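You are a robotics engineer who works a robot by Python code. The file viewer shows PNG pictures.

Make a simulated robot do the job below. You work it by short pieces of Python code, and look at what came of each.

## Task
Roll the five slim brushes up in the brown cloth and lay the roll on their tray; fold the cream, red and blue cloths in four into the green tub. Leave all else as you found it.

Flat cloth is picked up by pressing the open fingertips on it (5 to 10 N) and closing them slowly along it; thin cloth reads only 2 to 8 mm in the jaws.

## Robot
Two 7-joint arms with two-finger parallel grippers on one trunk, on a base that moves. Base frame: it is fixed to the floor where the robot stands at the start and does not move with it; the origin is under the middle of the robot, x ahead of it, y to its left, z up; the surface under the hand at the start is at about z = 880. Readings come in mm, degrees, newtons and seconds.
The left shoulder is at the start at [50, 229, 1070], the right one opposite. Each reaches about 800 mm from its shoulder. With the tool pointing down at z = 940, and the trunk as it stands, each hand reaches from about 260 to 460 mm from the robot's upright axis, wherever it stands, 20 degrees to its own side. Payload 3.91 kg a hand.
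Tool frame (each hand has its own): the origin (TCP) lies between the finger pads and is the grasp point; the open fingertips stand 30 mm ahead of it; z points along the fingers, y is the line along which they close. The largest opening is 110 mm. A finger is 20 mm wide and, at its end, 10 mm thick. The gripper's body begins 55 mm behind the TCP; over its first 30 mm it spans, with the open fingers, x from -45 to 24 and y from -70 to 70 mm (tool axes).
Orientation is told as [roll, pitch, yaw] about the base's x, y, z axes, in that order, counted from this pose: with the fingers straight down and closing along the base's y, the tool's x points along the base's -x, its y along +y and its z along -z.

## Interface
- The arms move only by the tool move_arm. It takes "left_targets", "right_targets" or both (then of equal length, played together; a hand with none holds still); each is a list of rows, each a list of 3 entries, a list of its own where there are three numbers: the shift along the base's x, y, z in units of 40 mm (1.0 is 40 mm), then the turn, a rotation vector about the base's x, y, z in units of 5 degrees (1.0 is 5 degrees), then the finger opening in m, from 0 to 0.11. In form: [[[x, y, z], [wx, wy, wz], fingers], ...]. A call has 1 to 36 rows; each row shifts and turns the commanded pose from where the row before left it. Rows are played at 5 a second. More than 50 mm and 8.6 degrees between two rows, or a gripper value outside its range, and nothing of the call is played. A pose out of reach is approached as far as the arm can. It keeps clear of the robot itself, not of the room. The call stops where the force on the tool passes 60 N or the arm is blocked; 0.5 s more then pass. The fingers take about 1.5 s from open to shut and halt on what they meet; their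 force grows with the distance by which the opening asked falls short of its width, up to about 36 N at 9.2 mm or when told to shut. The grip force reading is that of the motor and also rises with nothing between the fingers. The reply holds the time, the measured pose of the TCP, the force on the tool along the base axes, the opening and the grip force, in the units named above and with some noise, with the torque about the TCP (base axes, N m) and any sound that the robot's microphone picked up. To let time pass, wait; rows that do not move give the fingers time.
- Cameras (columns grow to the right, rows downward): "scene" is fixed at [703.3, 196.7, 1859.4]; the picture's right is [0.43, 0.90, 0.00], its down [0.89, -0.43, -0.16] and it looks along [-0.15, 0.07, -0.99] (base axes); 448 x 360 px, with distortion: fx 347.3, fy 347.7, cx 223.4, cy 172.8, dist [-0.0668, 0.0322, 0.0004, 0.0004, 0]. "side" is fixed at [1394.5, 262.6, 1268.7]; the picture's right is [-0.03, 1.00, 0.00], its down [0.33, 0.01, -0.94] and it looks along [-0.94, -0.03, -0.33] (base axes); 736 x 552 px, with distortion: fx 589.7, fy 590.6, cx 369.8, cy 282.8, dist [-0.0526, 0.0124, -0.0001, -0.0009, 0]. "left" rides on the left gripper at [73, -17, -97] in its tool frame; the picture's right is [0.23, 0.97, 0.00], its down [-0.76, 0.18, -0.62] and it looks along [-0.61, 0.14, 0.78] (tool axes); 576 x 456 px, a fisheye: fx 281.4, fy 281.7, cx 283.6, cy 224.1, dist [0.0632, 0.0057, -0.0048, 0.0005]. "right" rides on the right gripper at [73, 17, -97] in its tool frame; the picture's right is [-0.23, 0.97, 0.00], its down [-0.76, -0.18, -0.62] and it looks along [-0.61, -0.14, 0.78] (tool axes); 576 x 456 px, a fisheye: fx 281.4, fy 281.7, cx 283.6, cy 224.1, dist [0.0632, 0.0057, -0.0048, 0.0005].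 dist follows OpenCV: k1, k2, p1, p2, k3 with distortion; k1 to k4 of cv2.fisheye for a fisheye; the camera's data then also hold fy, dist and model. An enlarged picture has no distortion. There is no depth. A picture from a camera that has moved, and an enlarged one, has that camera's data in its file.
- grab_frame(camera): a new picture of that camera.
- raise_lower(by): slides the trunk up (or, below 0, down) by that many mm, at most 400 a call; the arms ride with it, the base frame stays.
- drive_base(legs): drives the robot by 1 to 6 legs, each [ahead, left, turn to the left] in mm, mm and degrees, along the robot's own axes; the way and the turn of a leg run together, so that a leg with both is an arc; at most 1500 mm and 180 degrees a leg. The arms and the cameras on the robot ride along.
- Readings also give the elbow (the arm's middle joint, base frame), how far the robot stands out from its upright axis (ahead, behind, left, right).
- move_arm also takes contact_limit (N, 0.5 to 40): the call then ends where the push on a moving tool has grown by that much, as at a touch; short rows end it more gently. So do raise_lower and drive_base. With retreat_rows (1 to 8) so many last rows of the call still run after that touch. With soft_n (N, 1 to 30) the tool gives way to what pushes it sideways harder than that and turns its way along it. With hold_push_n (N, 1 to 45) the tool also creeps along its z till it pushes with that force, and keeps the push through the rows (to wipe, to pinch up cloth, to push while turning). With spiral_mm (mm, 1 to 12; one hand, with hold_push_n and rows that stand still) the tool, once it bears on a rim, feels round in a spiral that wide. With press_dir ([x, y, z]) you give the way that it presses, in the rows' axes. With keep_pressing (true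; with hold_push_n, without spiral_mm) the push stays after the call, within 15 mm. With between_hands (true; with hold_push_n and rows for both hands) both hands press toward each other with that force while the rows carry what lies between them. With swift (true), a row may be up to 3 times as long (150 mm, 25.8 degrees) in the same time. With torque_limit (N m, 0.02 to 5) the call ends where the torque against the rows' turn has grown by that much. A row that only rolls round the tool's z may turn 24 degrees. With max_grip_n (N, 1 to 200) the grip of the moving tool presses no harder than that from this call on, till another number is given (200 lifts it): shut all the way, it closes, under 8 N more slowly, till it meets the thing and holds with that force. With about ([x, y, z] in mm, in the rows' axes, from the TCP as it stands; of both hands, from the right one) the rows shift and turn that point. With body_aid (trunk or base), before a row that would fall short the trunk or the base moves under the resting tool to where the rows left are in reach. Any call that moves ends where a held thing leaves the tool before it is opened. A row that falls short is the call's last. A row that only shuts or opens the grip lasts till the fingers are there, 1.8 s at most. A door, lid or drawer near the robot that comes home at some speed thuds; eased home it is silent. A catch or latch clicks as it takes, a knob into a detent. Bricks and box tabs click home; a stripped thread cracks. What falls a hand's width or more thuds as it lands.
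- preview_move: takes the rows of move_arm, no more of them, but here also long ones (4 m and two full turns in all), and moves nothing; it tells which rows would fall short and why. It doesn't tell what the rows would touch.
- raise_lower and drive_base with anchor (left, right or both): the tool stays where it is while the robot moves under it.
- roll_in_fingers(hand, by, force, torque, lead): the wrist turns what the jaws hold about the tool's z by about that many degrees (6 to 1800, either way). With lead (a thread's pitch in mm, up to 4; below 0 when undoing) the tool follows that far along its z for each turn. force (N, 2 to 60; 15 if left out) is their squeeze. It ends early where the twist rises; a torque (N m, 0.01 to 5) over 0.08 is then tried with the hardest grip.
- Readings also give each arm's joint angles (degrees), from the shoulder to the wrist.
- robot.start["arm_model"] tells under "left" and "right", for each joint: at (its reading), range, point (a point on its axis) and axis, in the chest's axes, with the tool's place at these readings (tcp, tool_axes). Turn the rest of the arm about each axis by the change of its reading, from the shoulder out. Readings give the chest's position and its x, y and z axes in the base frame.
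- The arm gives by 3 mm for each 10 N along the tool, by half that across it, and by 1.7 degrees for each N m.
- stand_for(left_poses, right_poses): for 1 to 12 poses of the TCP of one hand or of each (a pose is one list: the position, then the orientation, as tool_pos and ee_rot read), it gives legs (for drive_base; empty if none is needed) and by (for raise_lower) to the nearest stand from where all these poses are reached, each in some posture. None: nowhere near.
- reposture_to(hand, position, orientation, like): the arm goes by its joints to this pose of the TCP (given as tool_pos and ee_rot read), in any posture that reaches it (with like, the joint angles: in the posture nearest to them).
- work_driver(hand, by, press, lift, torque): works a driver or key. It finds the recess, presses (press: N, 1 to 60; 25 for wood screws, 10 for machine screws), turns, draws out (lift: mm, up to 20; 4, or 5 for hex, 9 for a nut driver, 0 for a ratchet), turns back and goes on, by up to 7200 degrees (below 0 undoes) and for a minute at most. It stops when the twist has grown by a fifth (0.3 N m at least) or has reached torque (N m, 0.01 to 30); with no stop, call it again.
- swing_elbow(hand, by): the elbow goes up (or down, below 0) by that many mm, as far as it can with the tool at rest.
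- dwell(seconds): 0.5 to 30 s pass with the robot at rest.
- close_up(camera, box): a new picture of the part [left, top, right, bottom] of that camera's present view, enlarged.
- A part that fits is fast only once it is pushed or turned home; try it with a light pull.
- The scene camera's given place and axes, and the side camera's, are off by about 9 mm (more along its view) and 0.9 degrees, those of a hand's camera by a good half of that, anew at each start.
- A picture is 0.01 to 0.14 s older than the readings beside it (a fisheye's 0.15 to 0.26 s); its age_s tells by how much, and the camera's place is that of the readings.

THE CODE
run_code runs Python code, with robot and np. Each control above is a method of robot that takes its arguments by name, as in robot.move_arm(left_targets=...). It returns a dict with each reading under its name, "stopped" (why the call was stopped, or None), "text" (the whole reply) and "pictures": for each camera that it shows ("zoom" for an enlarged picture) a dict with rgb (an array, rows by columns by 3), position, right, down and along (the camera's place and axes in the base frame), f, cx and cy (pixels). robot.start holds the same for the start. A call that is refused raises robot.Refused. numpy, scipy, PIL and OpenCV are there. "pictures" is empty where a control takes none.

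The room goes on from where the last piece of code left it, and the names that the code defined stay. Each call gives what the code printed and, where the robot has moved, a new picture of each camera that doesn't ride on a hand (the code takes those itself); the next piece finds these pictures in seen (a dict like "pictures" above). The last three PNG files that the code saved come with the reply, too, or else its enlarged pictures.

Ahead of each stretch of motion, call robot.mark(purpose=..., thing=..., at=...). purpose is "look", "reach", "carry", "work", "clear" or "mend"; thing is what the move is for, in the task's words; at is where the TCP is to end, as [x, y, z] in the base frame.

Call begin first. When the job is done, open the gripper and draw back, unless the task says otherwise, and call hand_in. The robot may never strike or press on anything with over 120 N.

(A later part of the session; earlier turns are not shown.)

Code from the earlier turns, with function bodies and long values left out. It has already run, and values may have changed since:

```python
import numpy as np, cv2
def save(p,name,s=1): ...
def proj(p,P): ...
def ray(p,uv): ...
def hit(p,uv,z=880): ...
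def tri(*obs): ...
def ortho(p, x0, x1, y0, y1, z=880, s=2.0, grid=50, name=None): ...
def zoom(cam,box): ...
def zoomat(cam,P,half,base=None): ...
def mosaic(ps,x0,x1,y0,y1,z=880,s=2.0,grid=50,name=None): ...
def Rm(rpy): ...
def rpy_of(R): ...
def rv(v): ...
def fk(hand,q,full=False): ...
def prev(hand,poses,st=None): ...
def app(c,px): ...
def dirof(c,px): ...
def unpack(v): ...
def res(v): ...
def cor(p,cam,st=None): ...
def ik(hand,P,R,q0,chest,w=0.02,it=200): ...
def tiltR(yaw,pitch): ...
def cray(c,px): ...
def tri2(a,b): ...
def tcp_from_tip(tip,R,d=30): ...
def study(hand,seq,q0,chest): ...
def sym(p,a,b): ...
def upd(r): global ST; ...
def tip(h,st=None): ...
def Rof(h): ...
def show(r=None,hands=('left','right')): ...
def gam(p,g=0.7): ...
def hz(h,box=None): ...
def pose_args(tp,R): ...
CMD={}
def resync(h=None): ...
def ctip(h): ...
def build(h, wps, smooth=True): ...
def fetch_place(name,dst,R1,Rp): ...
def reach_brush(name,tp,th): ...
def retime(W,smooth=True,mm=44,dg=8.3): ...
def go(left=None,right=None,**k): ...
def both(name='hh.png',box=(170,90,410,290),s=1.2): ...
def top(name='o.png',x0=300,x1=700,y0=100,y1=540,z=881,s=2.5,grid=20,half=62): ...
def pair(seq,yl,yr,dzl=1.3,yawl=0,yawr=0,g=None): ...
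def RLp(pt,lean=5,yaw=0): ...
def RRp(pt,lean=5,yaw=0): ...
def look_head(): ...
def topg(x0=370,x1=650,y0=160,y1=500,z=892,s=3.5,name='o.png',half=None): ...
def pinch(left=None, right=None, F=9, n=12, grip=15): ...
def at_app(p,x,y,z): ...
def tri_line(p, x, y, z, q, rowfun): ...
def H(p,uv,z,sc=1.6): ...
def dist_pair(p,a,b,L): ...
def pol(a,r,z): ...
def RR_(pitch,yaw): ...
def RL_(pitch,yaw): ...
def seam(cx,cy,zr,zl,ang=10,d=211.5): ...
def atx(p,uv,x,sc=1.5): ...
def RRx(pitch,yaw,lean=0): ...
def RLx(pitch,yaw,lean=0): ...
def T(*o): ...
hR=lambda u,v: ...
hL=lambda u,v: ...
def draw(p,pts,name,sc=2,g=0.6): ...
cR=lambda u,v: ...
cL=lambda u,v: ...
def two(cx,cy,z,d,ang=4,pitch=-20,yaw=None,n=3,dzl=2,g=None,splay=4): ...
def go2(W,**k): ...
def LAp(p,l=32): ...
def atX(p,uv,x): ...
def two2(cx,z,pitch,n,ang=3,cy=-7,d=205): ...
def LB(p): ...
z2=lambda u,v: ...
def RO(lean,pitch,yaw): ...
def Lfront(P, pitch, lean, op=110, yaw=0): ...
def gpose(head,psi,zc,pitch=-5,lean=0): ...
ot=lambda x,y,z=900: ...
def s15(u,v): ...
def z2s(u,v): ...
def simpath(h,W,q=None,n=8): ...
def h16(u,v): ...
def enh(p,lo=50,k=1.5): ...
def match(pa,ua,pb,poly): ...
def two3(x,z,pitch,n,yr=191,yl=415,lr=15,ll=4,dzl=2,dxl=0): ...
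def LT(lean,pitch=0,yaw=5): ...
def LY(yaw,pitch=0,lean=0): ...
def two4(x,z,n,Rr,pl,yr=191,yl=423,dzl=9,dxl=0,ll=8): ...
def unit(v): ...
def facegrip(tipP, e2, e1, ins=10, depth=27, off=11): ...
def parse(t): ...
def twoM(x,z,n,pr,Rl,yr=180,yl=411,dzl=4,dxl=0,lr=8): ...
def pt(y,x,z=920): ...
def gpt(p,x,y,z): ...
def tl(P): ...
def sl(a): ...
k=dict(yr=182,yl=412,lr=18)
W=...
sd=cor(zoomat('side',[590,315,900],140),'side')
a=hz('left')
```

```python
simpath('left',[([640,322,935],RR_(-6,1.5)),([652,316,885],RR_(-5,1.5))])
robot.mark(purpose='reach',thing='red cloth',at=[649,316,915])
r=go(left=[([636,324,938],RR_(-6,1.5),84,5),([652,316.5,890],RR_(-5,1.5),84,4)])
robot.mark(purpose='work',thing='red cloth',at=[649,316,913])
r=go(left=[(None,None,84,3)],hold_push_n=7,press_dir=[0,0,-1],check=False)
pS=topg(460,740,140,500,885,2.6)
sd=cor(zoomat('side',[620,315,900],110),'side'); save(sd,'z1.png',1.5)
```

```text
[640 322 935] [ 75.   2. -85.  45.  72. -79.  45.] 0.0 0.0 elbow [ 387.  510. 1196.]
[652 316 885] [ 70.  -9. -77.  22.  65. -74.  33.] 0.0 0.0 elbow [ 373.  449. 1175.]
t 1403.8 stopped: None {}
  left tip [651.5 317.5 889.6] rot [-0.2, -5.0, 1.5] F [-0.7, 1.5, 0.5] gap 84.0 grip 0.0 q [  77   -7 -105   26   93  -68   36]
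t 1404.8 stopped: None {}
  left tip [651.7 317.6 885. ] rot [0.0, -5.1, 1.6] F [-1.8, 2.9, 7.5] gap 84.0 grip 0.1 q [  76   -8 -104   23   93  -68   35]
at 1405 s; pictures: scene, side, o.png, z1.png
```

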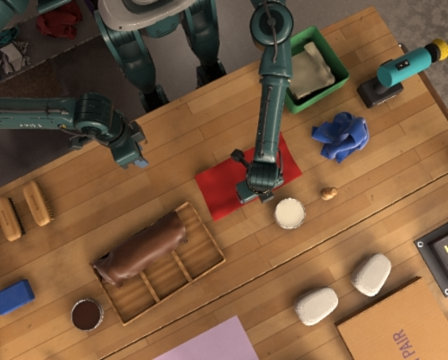

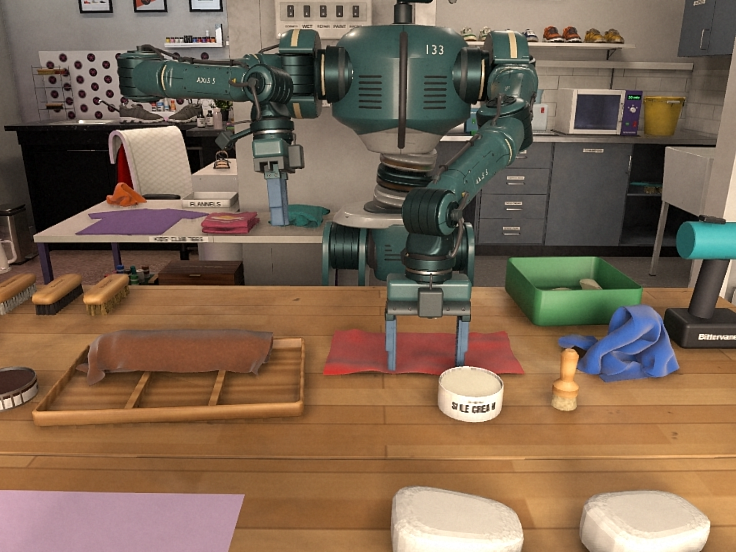

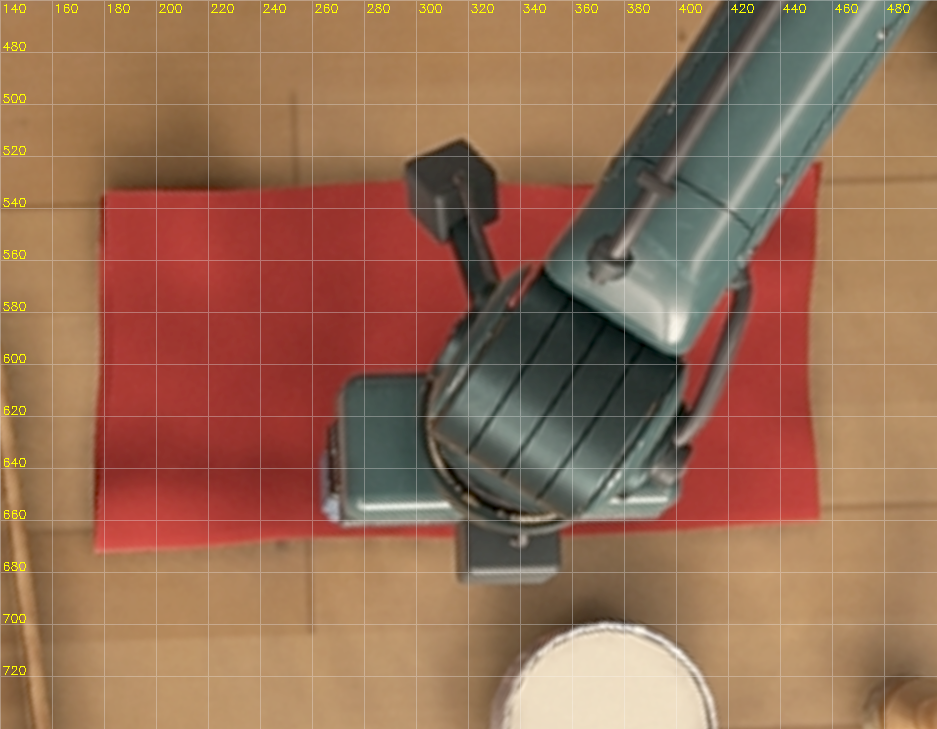

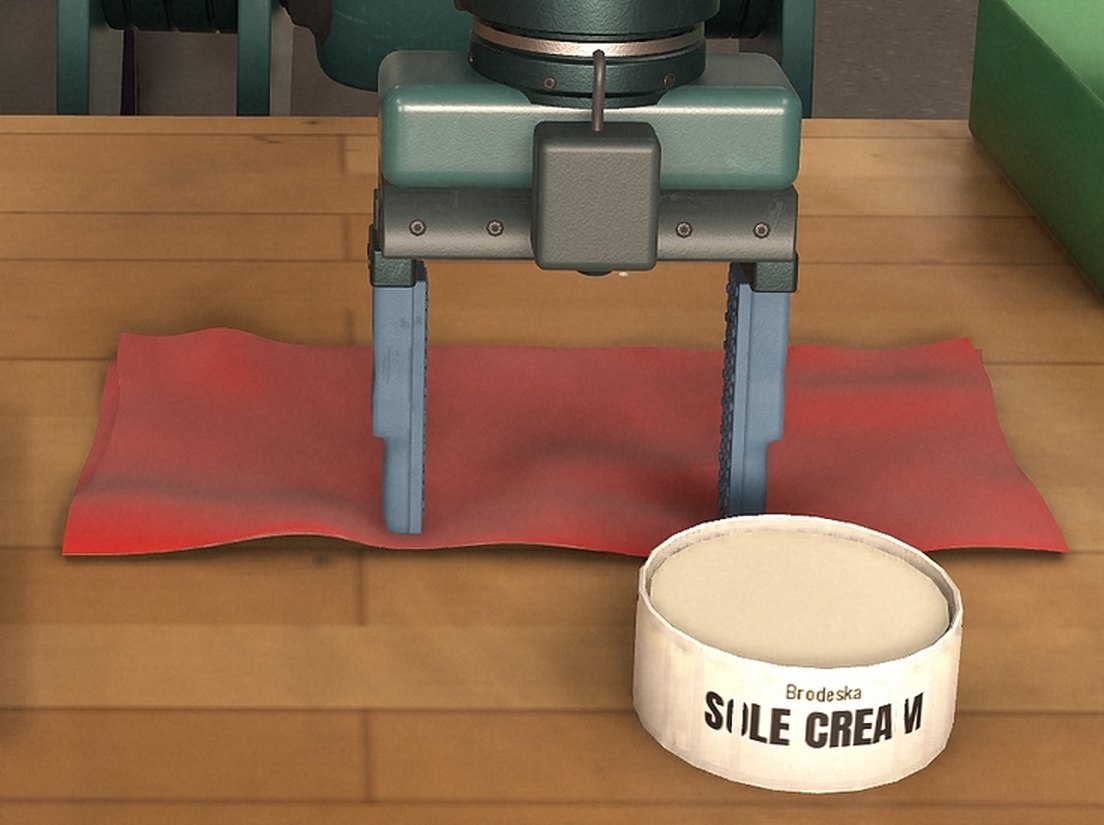

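```python
r=go(left=[(None,None,0,8)],hold_push_n=7,press_dir=[0,0,-1],check=False,smooth=False)
resync('left'); CMD['left'][2]=0.0
pS=topg(460,740,140,500,885,2.6)
a=hz('left'); save(a,'l0.png',1.6)
sd=cor(zoomat('side',[620,315,900],110),'side'); save(sd,'z1.png',1.5)
```

```text
t 1413.2 stopped: None {}
  left tip [651.6 316.4 885. ] rot [0.0, -5.1, 1.4] F [0.0, 0.3, 5.8] gap 4.4 grip 12.0 q [  76   -8 -104   23   92  -68   35]
at 1413 s; pictures: scene, side, o.png, l0.png, z1.png
```

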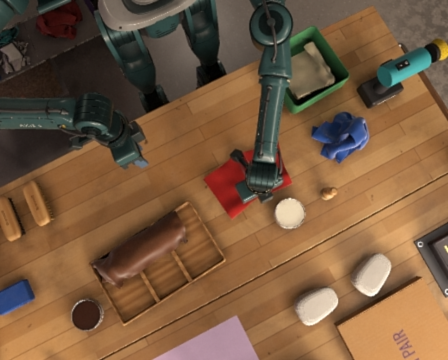

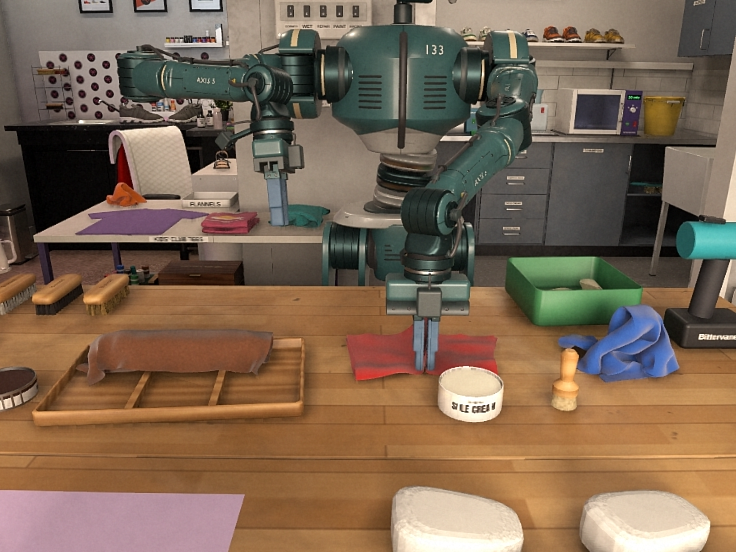

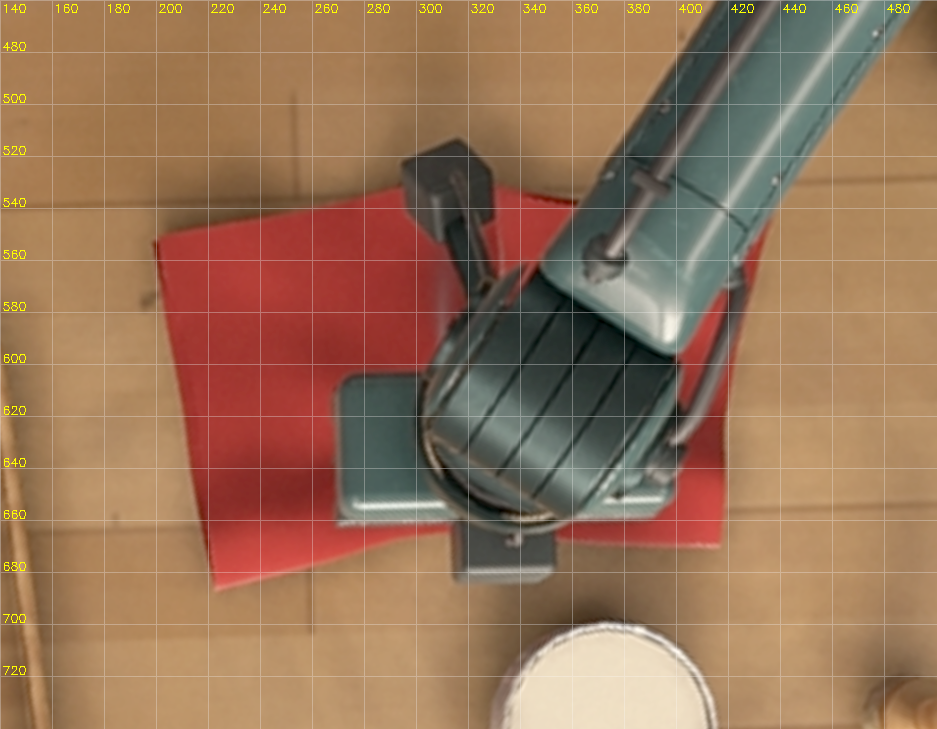

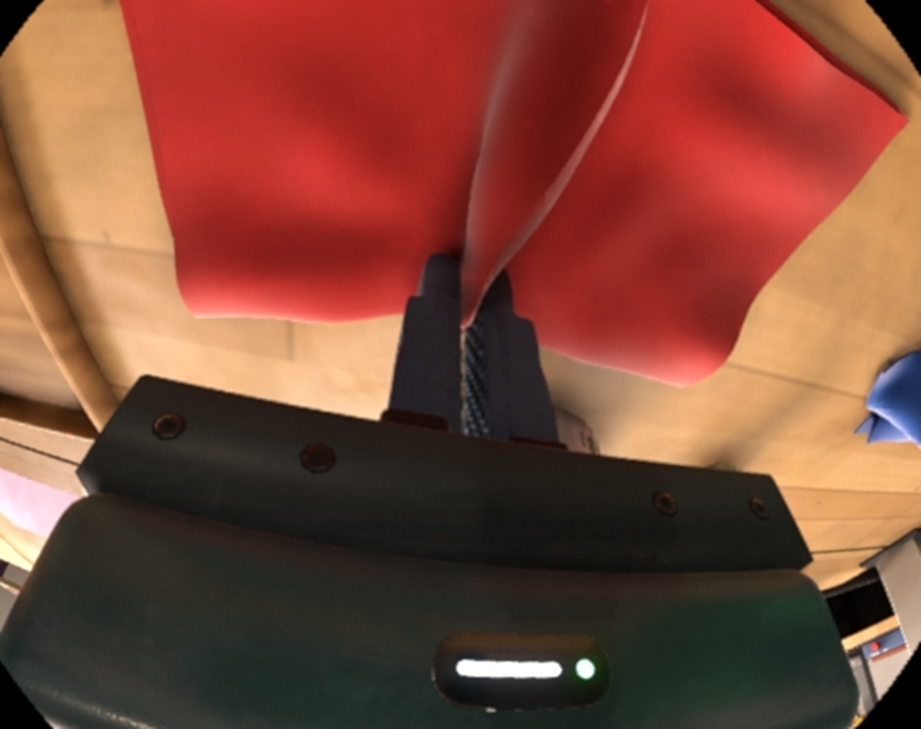

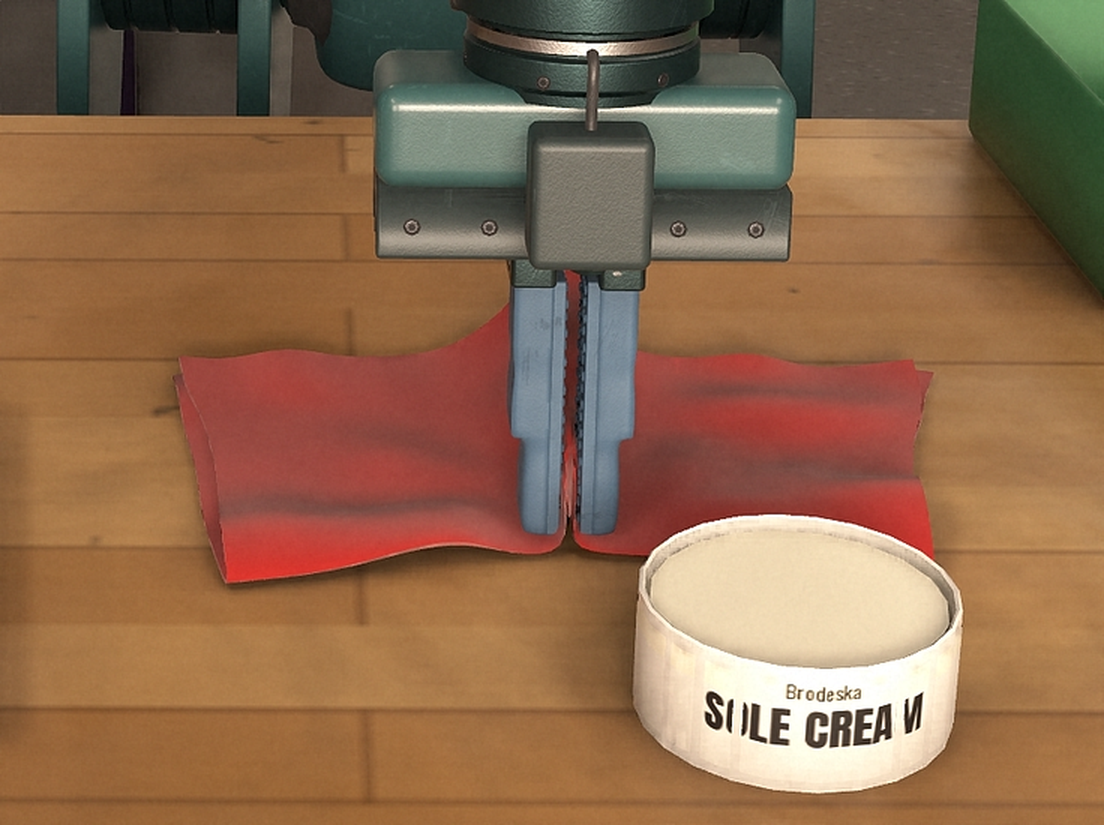

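```python
b=hz('right',(215,200,345,310)); save(b,'r0.png',1.6)
a=hz('left',(230,0,480,210)); save(a,'l0.png',1.6)
```

```text
at 1413 s; pictures: r0.png, l0.png
```

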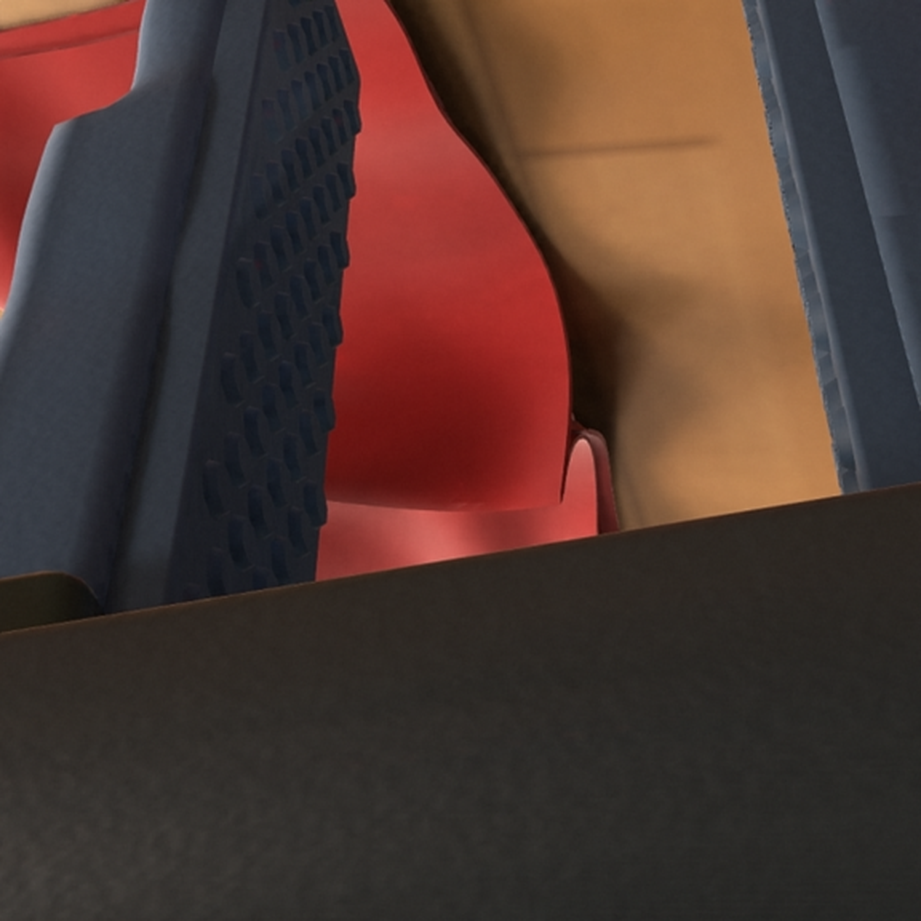

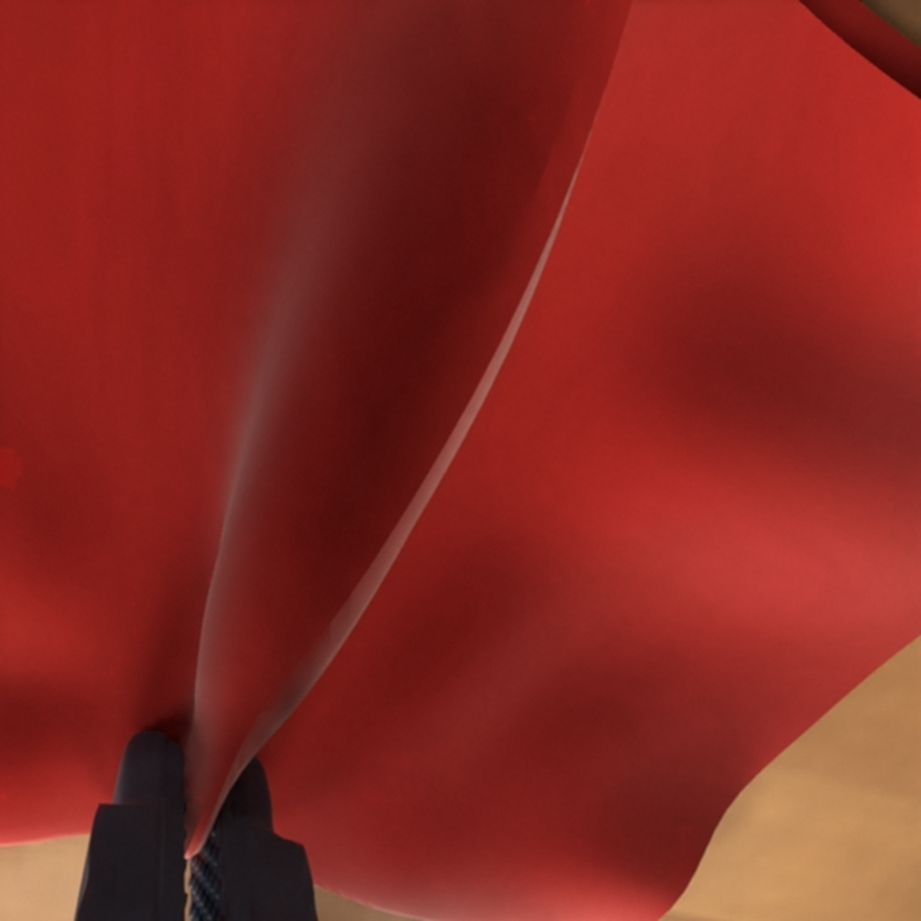

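```python
polyL=[h16(*p) for p in [(190,855),(240,775),(320,680),(400,545),(480,400),(540,275),(590,140),(630,0)]]
for uv in [(330,501),(400,506),(470,510),(520,509),(560,504)]: print(uv,match(b,h16(*uv),a,polyL))
for uv in [(197,740),(205,620),(235,490),(270,350),(320,200)]: print('base',np.round(hit(a,h16(*uv),885)))
```

```text
(330, 501) (array([584.2, 327.4, 914.9]), 0.2, array([446., 462.]))
(400, 506) (array([568. , 328.2, 915.6]), 0.0, array([540., 275.]))
(470, 510) (array([551.5, 325.4, 918. ]), 0.9, array([630.,   0.]))
(520, 509) (array([546.3, 330.5, 910.7]), 5.2, array([630.,   0.]))
(560, 504) (array([541.9, 334.6, 904. ]), 8.5, array([630.,   0.]))
base [641. 315. 885.]
base [619. 310. 885.]
base [599. 309. 885.]
base [582. 309. 885.]
base [567. 310. 885.]
at 1413 s; pictures: none, as the robot has not moved
```

```python
robot.mark(purpose='reach',thing='red cloth',at=[596,317,917])
r=go(left=[([651.6,317,892],None,0,1),([648,317.5,892],None,32,2),([599,318,890],RR_(-4,1.5),32,5)])
a=hz('left'); save(a,'l0.png',1.6)
sd=cor(zoomat('side',[620,315,900],110),'side'); save(sd,'z1.png',1.5)
```

```text
t 1415.4 stopped: None {}
  left tip [598.6 319.1 887. ] rot [-0.1, -3.7, 1.5] F [-0.7, 1.5, 0.6] gap 32.3 grip 0.1 q [  79    5 -105   54   87  -68   53]
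at 1415 s; pictures: scene, side, l0.png, z1.png
```

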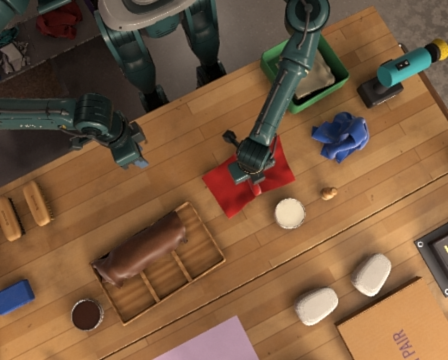

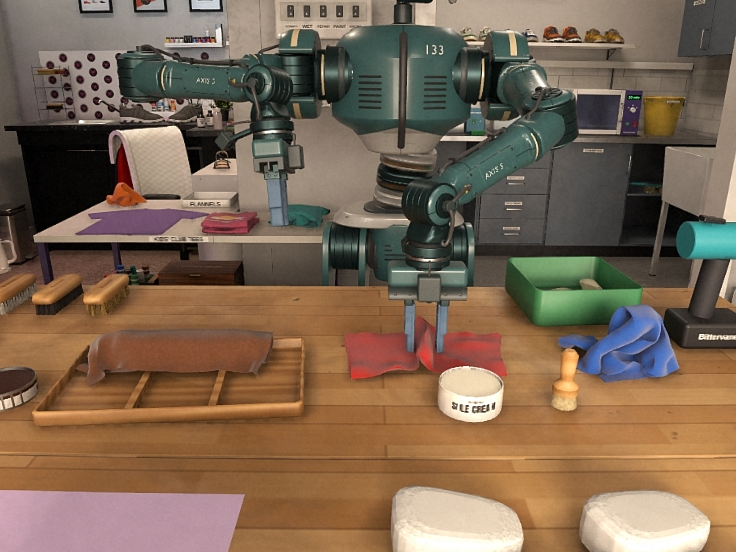

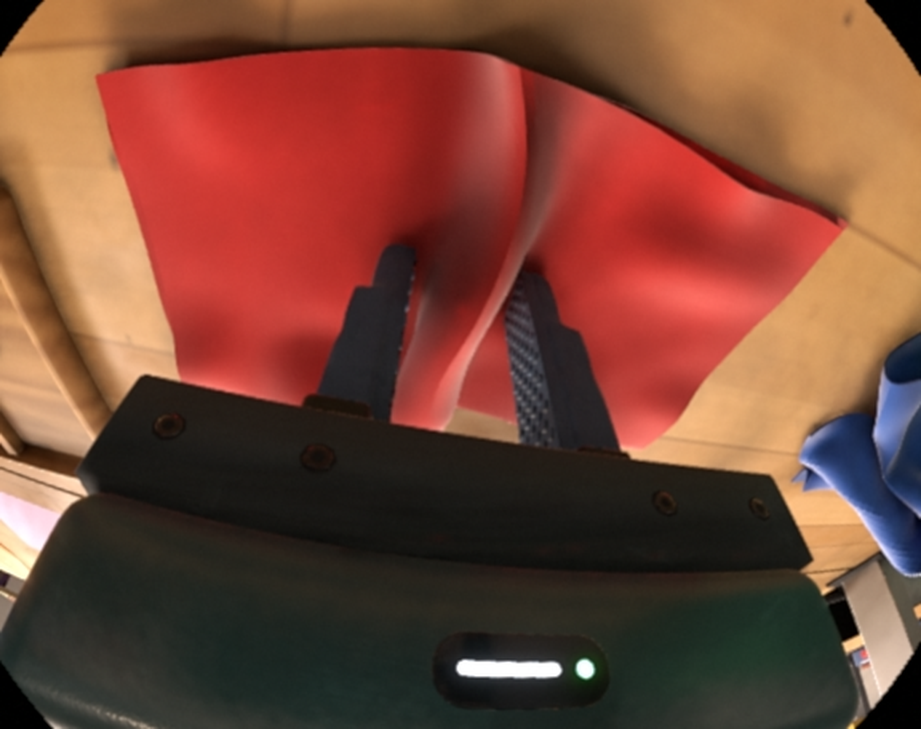

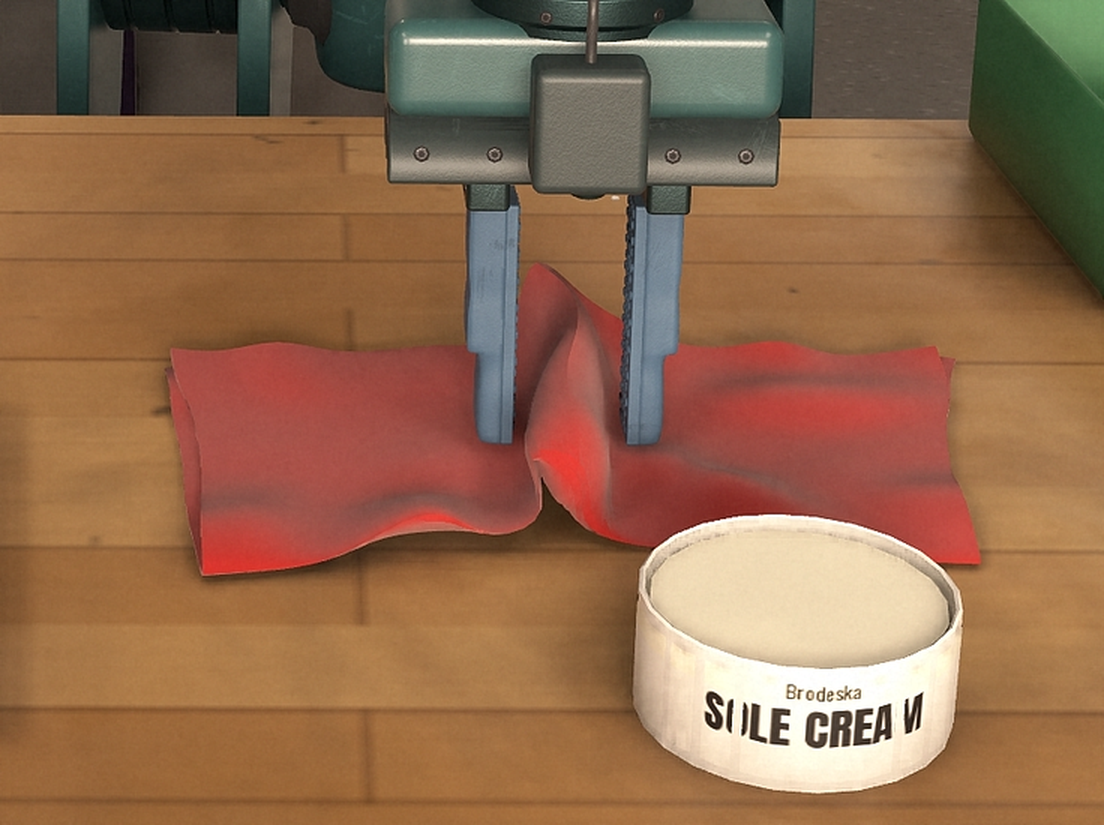

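```python
resync('left'); CMD['left'][2]=32.0
r=go(left=[([598.6,318,887.3],None,0,4),(None,None,0,1)],smooth=False)
CMD['left'][2]=0.0
a=hz('left'); save(a,'l0.png',1.6)
sd=cor(zoomat('side',[620,315,900],110),'side'); save(sd,'z1.png',1.5)
pS=topg(460,740,140,500,885,2.6)
```

```text
t 1417.5 stopped: None {}
  left tip [598.7 317.8 887.3] rot [-0.1, -3.6, 1.5] F [-0.9, 1.5, 0.3] gap 3.7 grip 35.4 q [  79    5 -105   54   87  -68   53]
at 1418 s; pictures: scene, side, l0.png, z1.png, o.png
```

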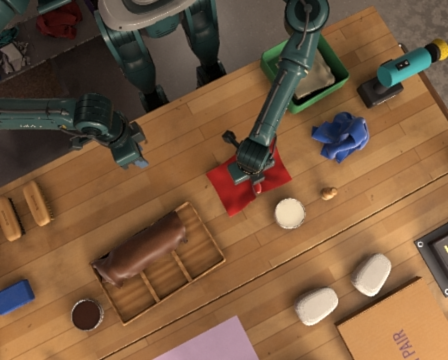

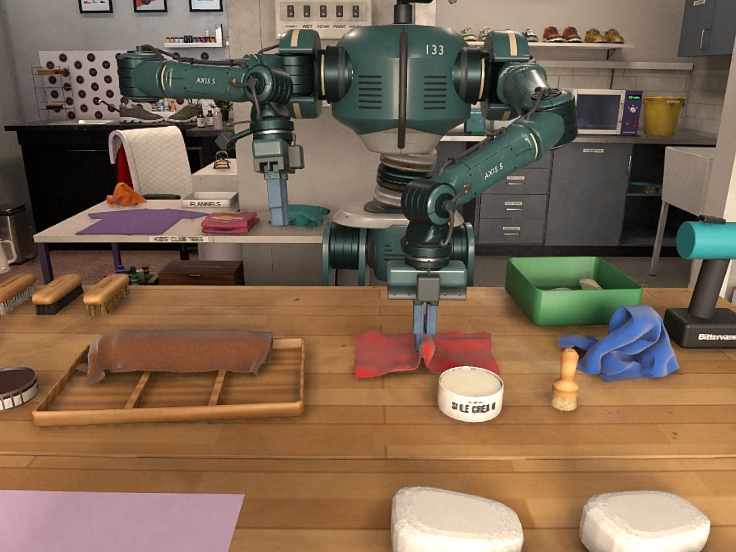

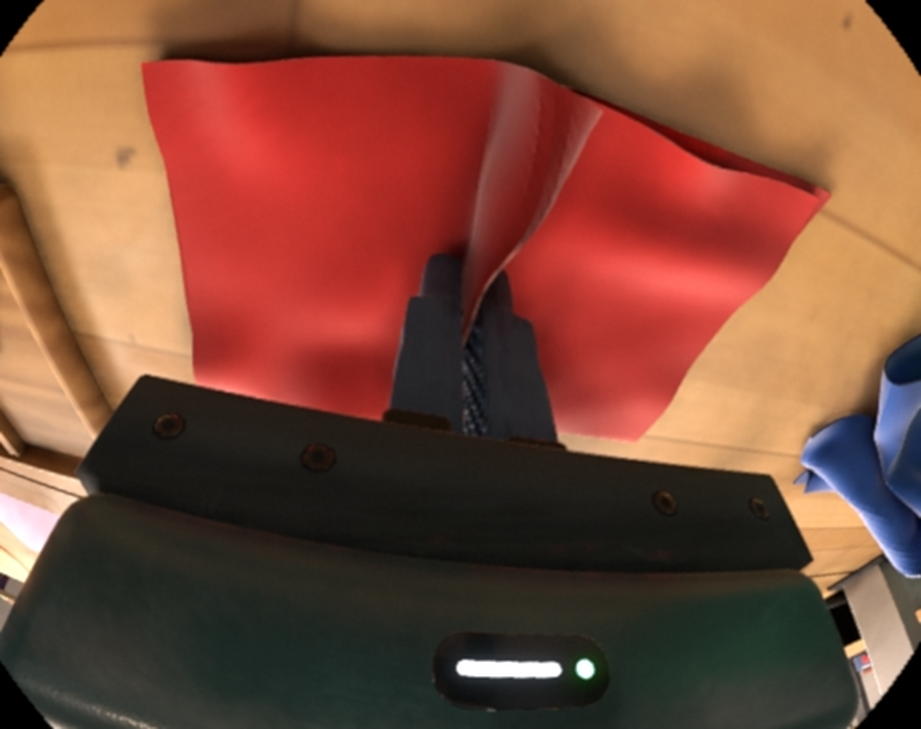

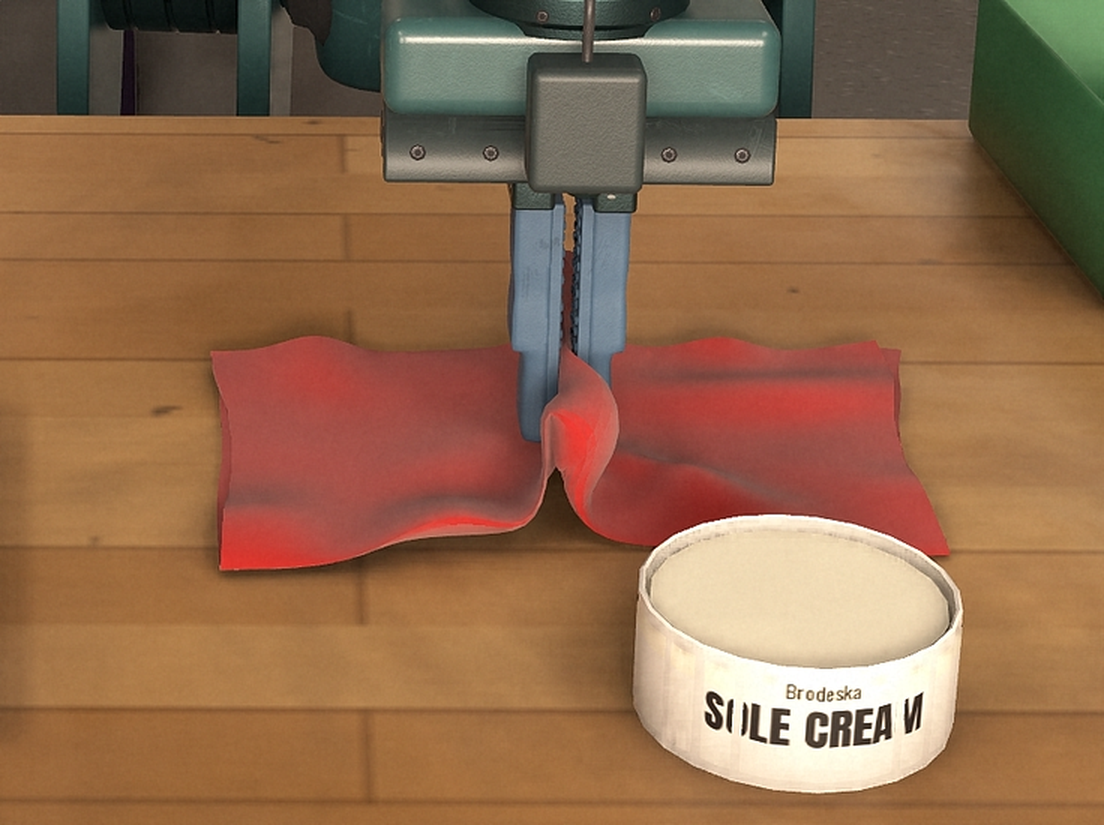

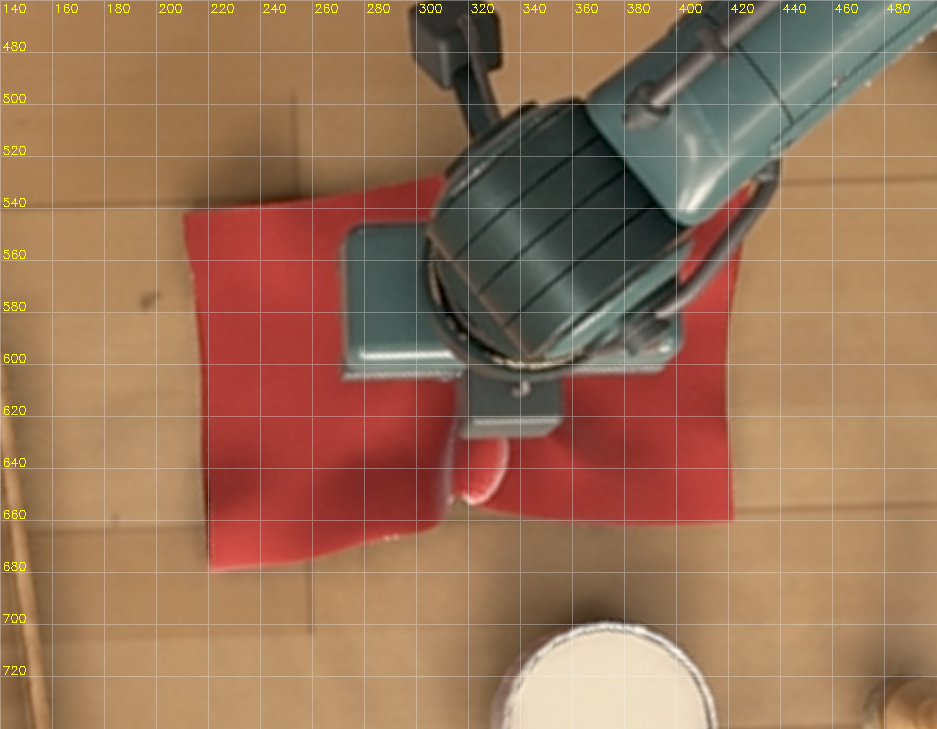

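```python
robot.mark(purpose='carry',thing='red cloth',at=[383,736,1108])
r=go(left=[([592,320,965],RR_(-6,2),0,5),([575,330,1040],RR_(-8,3),0,4),([505,430,1100],RR_(-9,4),0,6),([415,620,1105],LT(0,-9),0,7),([388,736,1078],LT(-3,-9),0,6)])
a=hz('left',(130,0,470,340)); save(a,'l0.png',1.6)
sd=cor(zoomat('side',[400,690,1000],100),'side'); save(sd,'z1.png',1.5)
pT=topg(260,520,470,830,940,2.6)
```

```text
t 1423.5 stopped: None {}
  left tip [ 388.2  735.2 1077.5] rot [3.2, -8.9, 4.7] F [-0.4, 1.4, 0.1] gap 3.7 grip 35.7 q [105  96 -99 120  84 -89  30]
at 1425 s; pictures: scene, side, l0.png, z1.png, o.png
```

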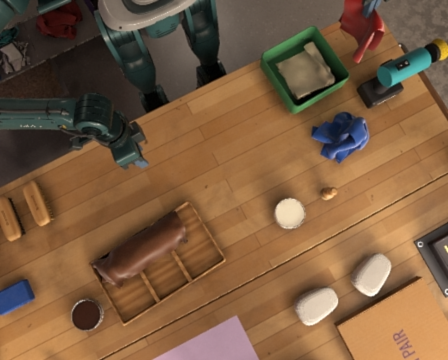

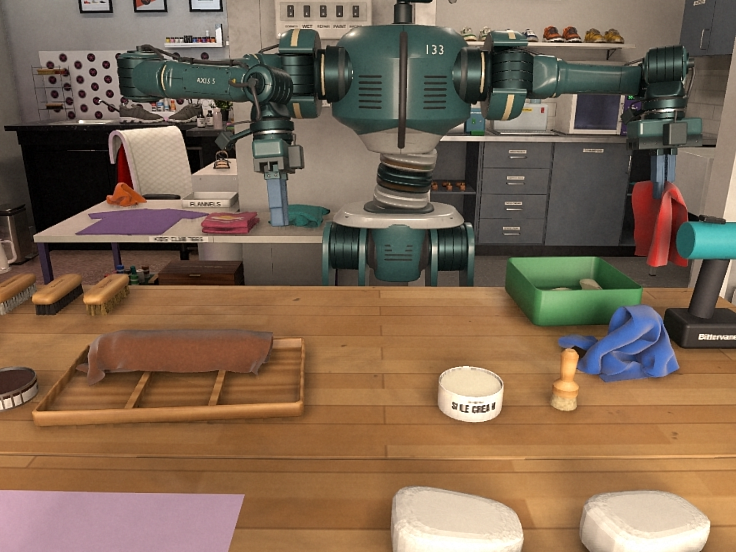

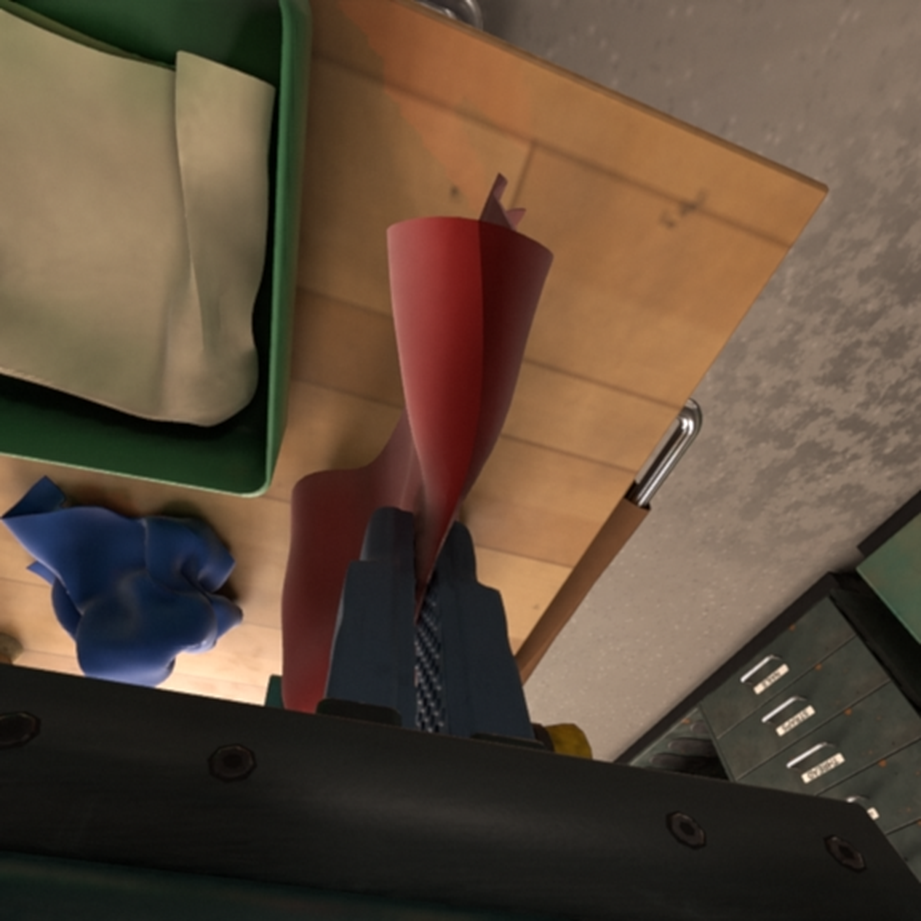

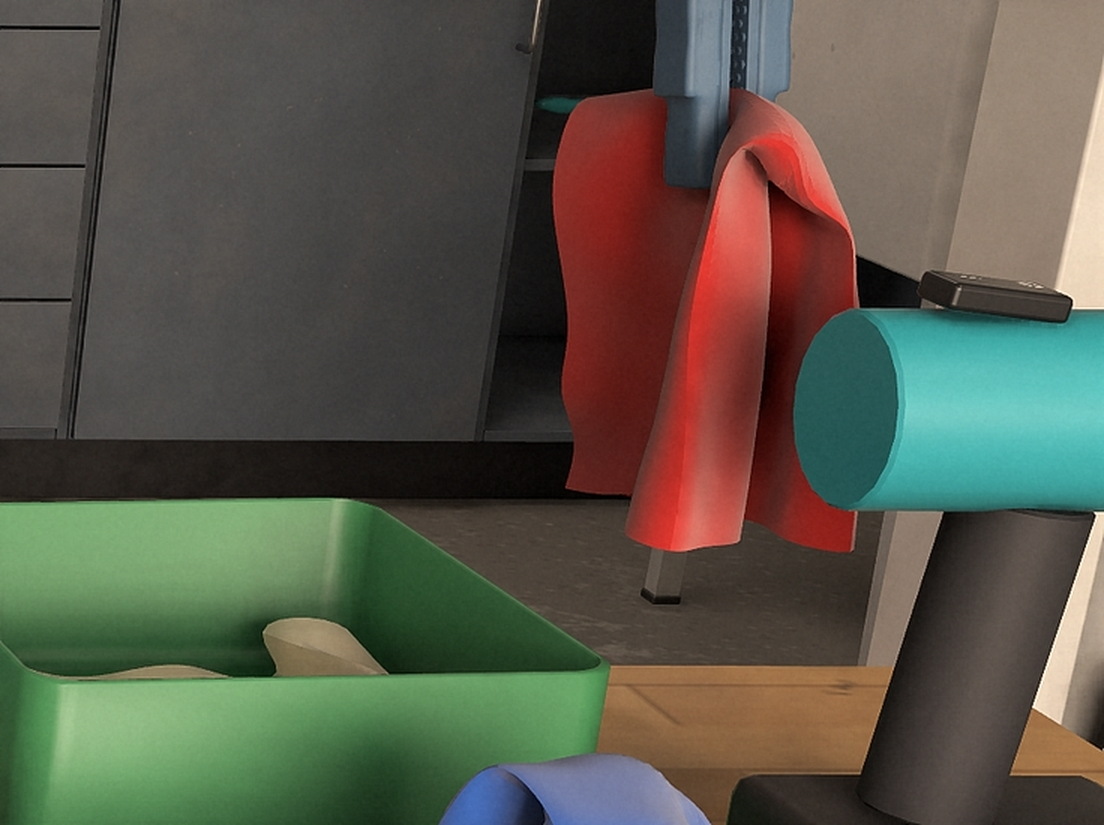

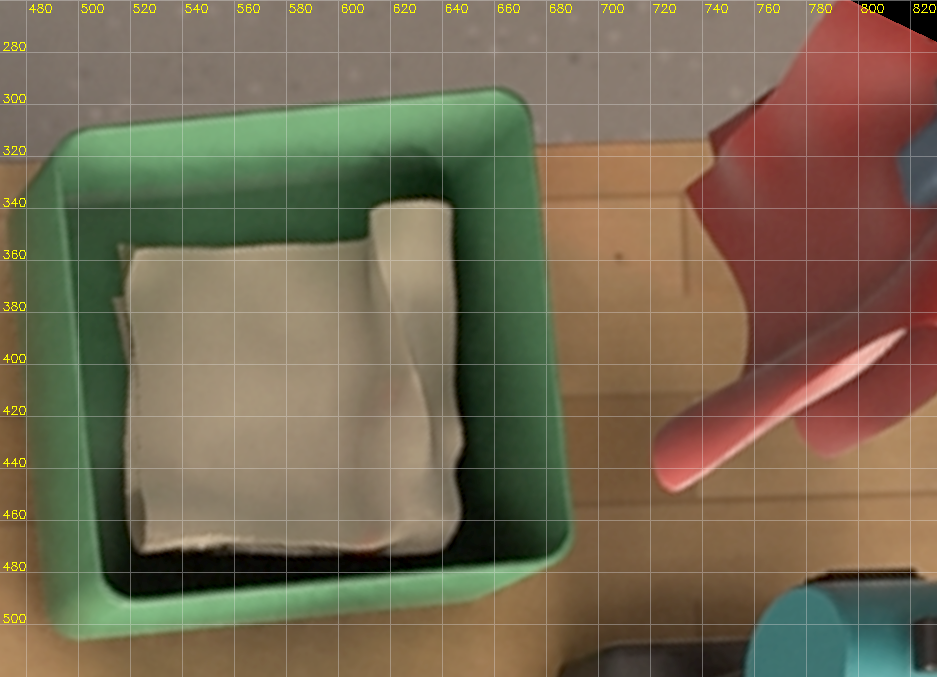

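```python
robot.mark(purpose='carry',thing='red cloth',at=[399,552,975])
r=go(left=[([388,733,1052],LT(-5,-9),0,3),([392,672,1026],LT(-15,-8),0,5),([397,620,998],LT(-27,-6),0,4),([400,585,972],LT(-34,-4),0,4),([402,566,950],LT(-34,-3,3),0,3)])
a=hz('left'); save(a,'l0.png',1.6)
sd=cor(zoomat('side',[400,600,950],90),'side'); save(sd,'z1.png',1.5)
pT=topg(280,520,470,730,915,3.4)
```

```text
t 1429.2 stopped: None {}
  left tip [401.4 566.  949.3] rot [34.1, -2.7, 1.4] F [0.0, 1.4, 0.4] gap 3.7 grip 36.1 q [  88   42 -116  118   68 -100   83]
at 1429 s; pictures: scene, side, l0.png, z1.png, o.png
```

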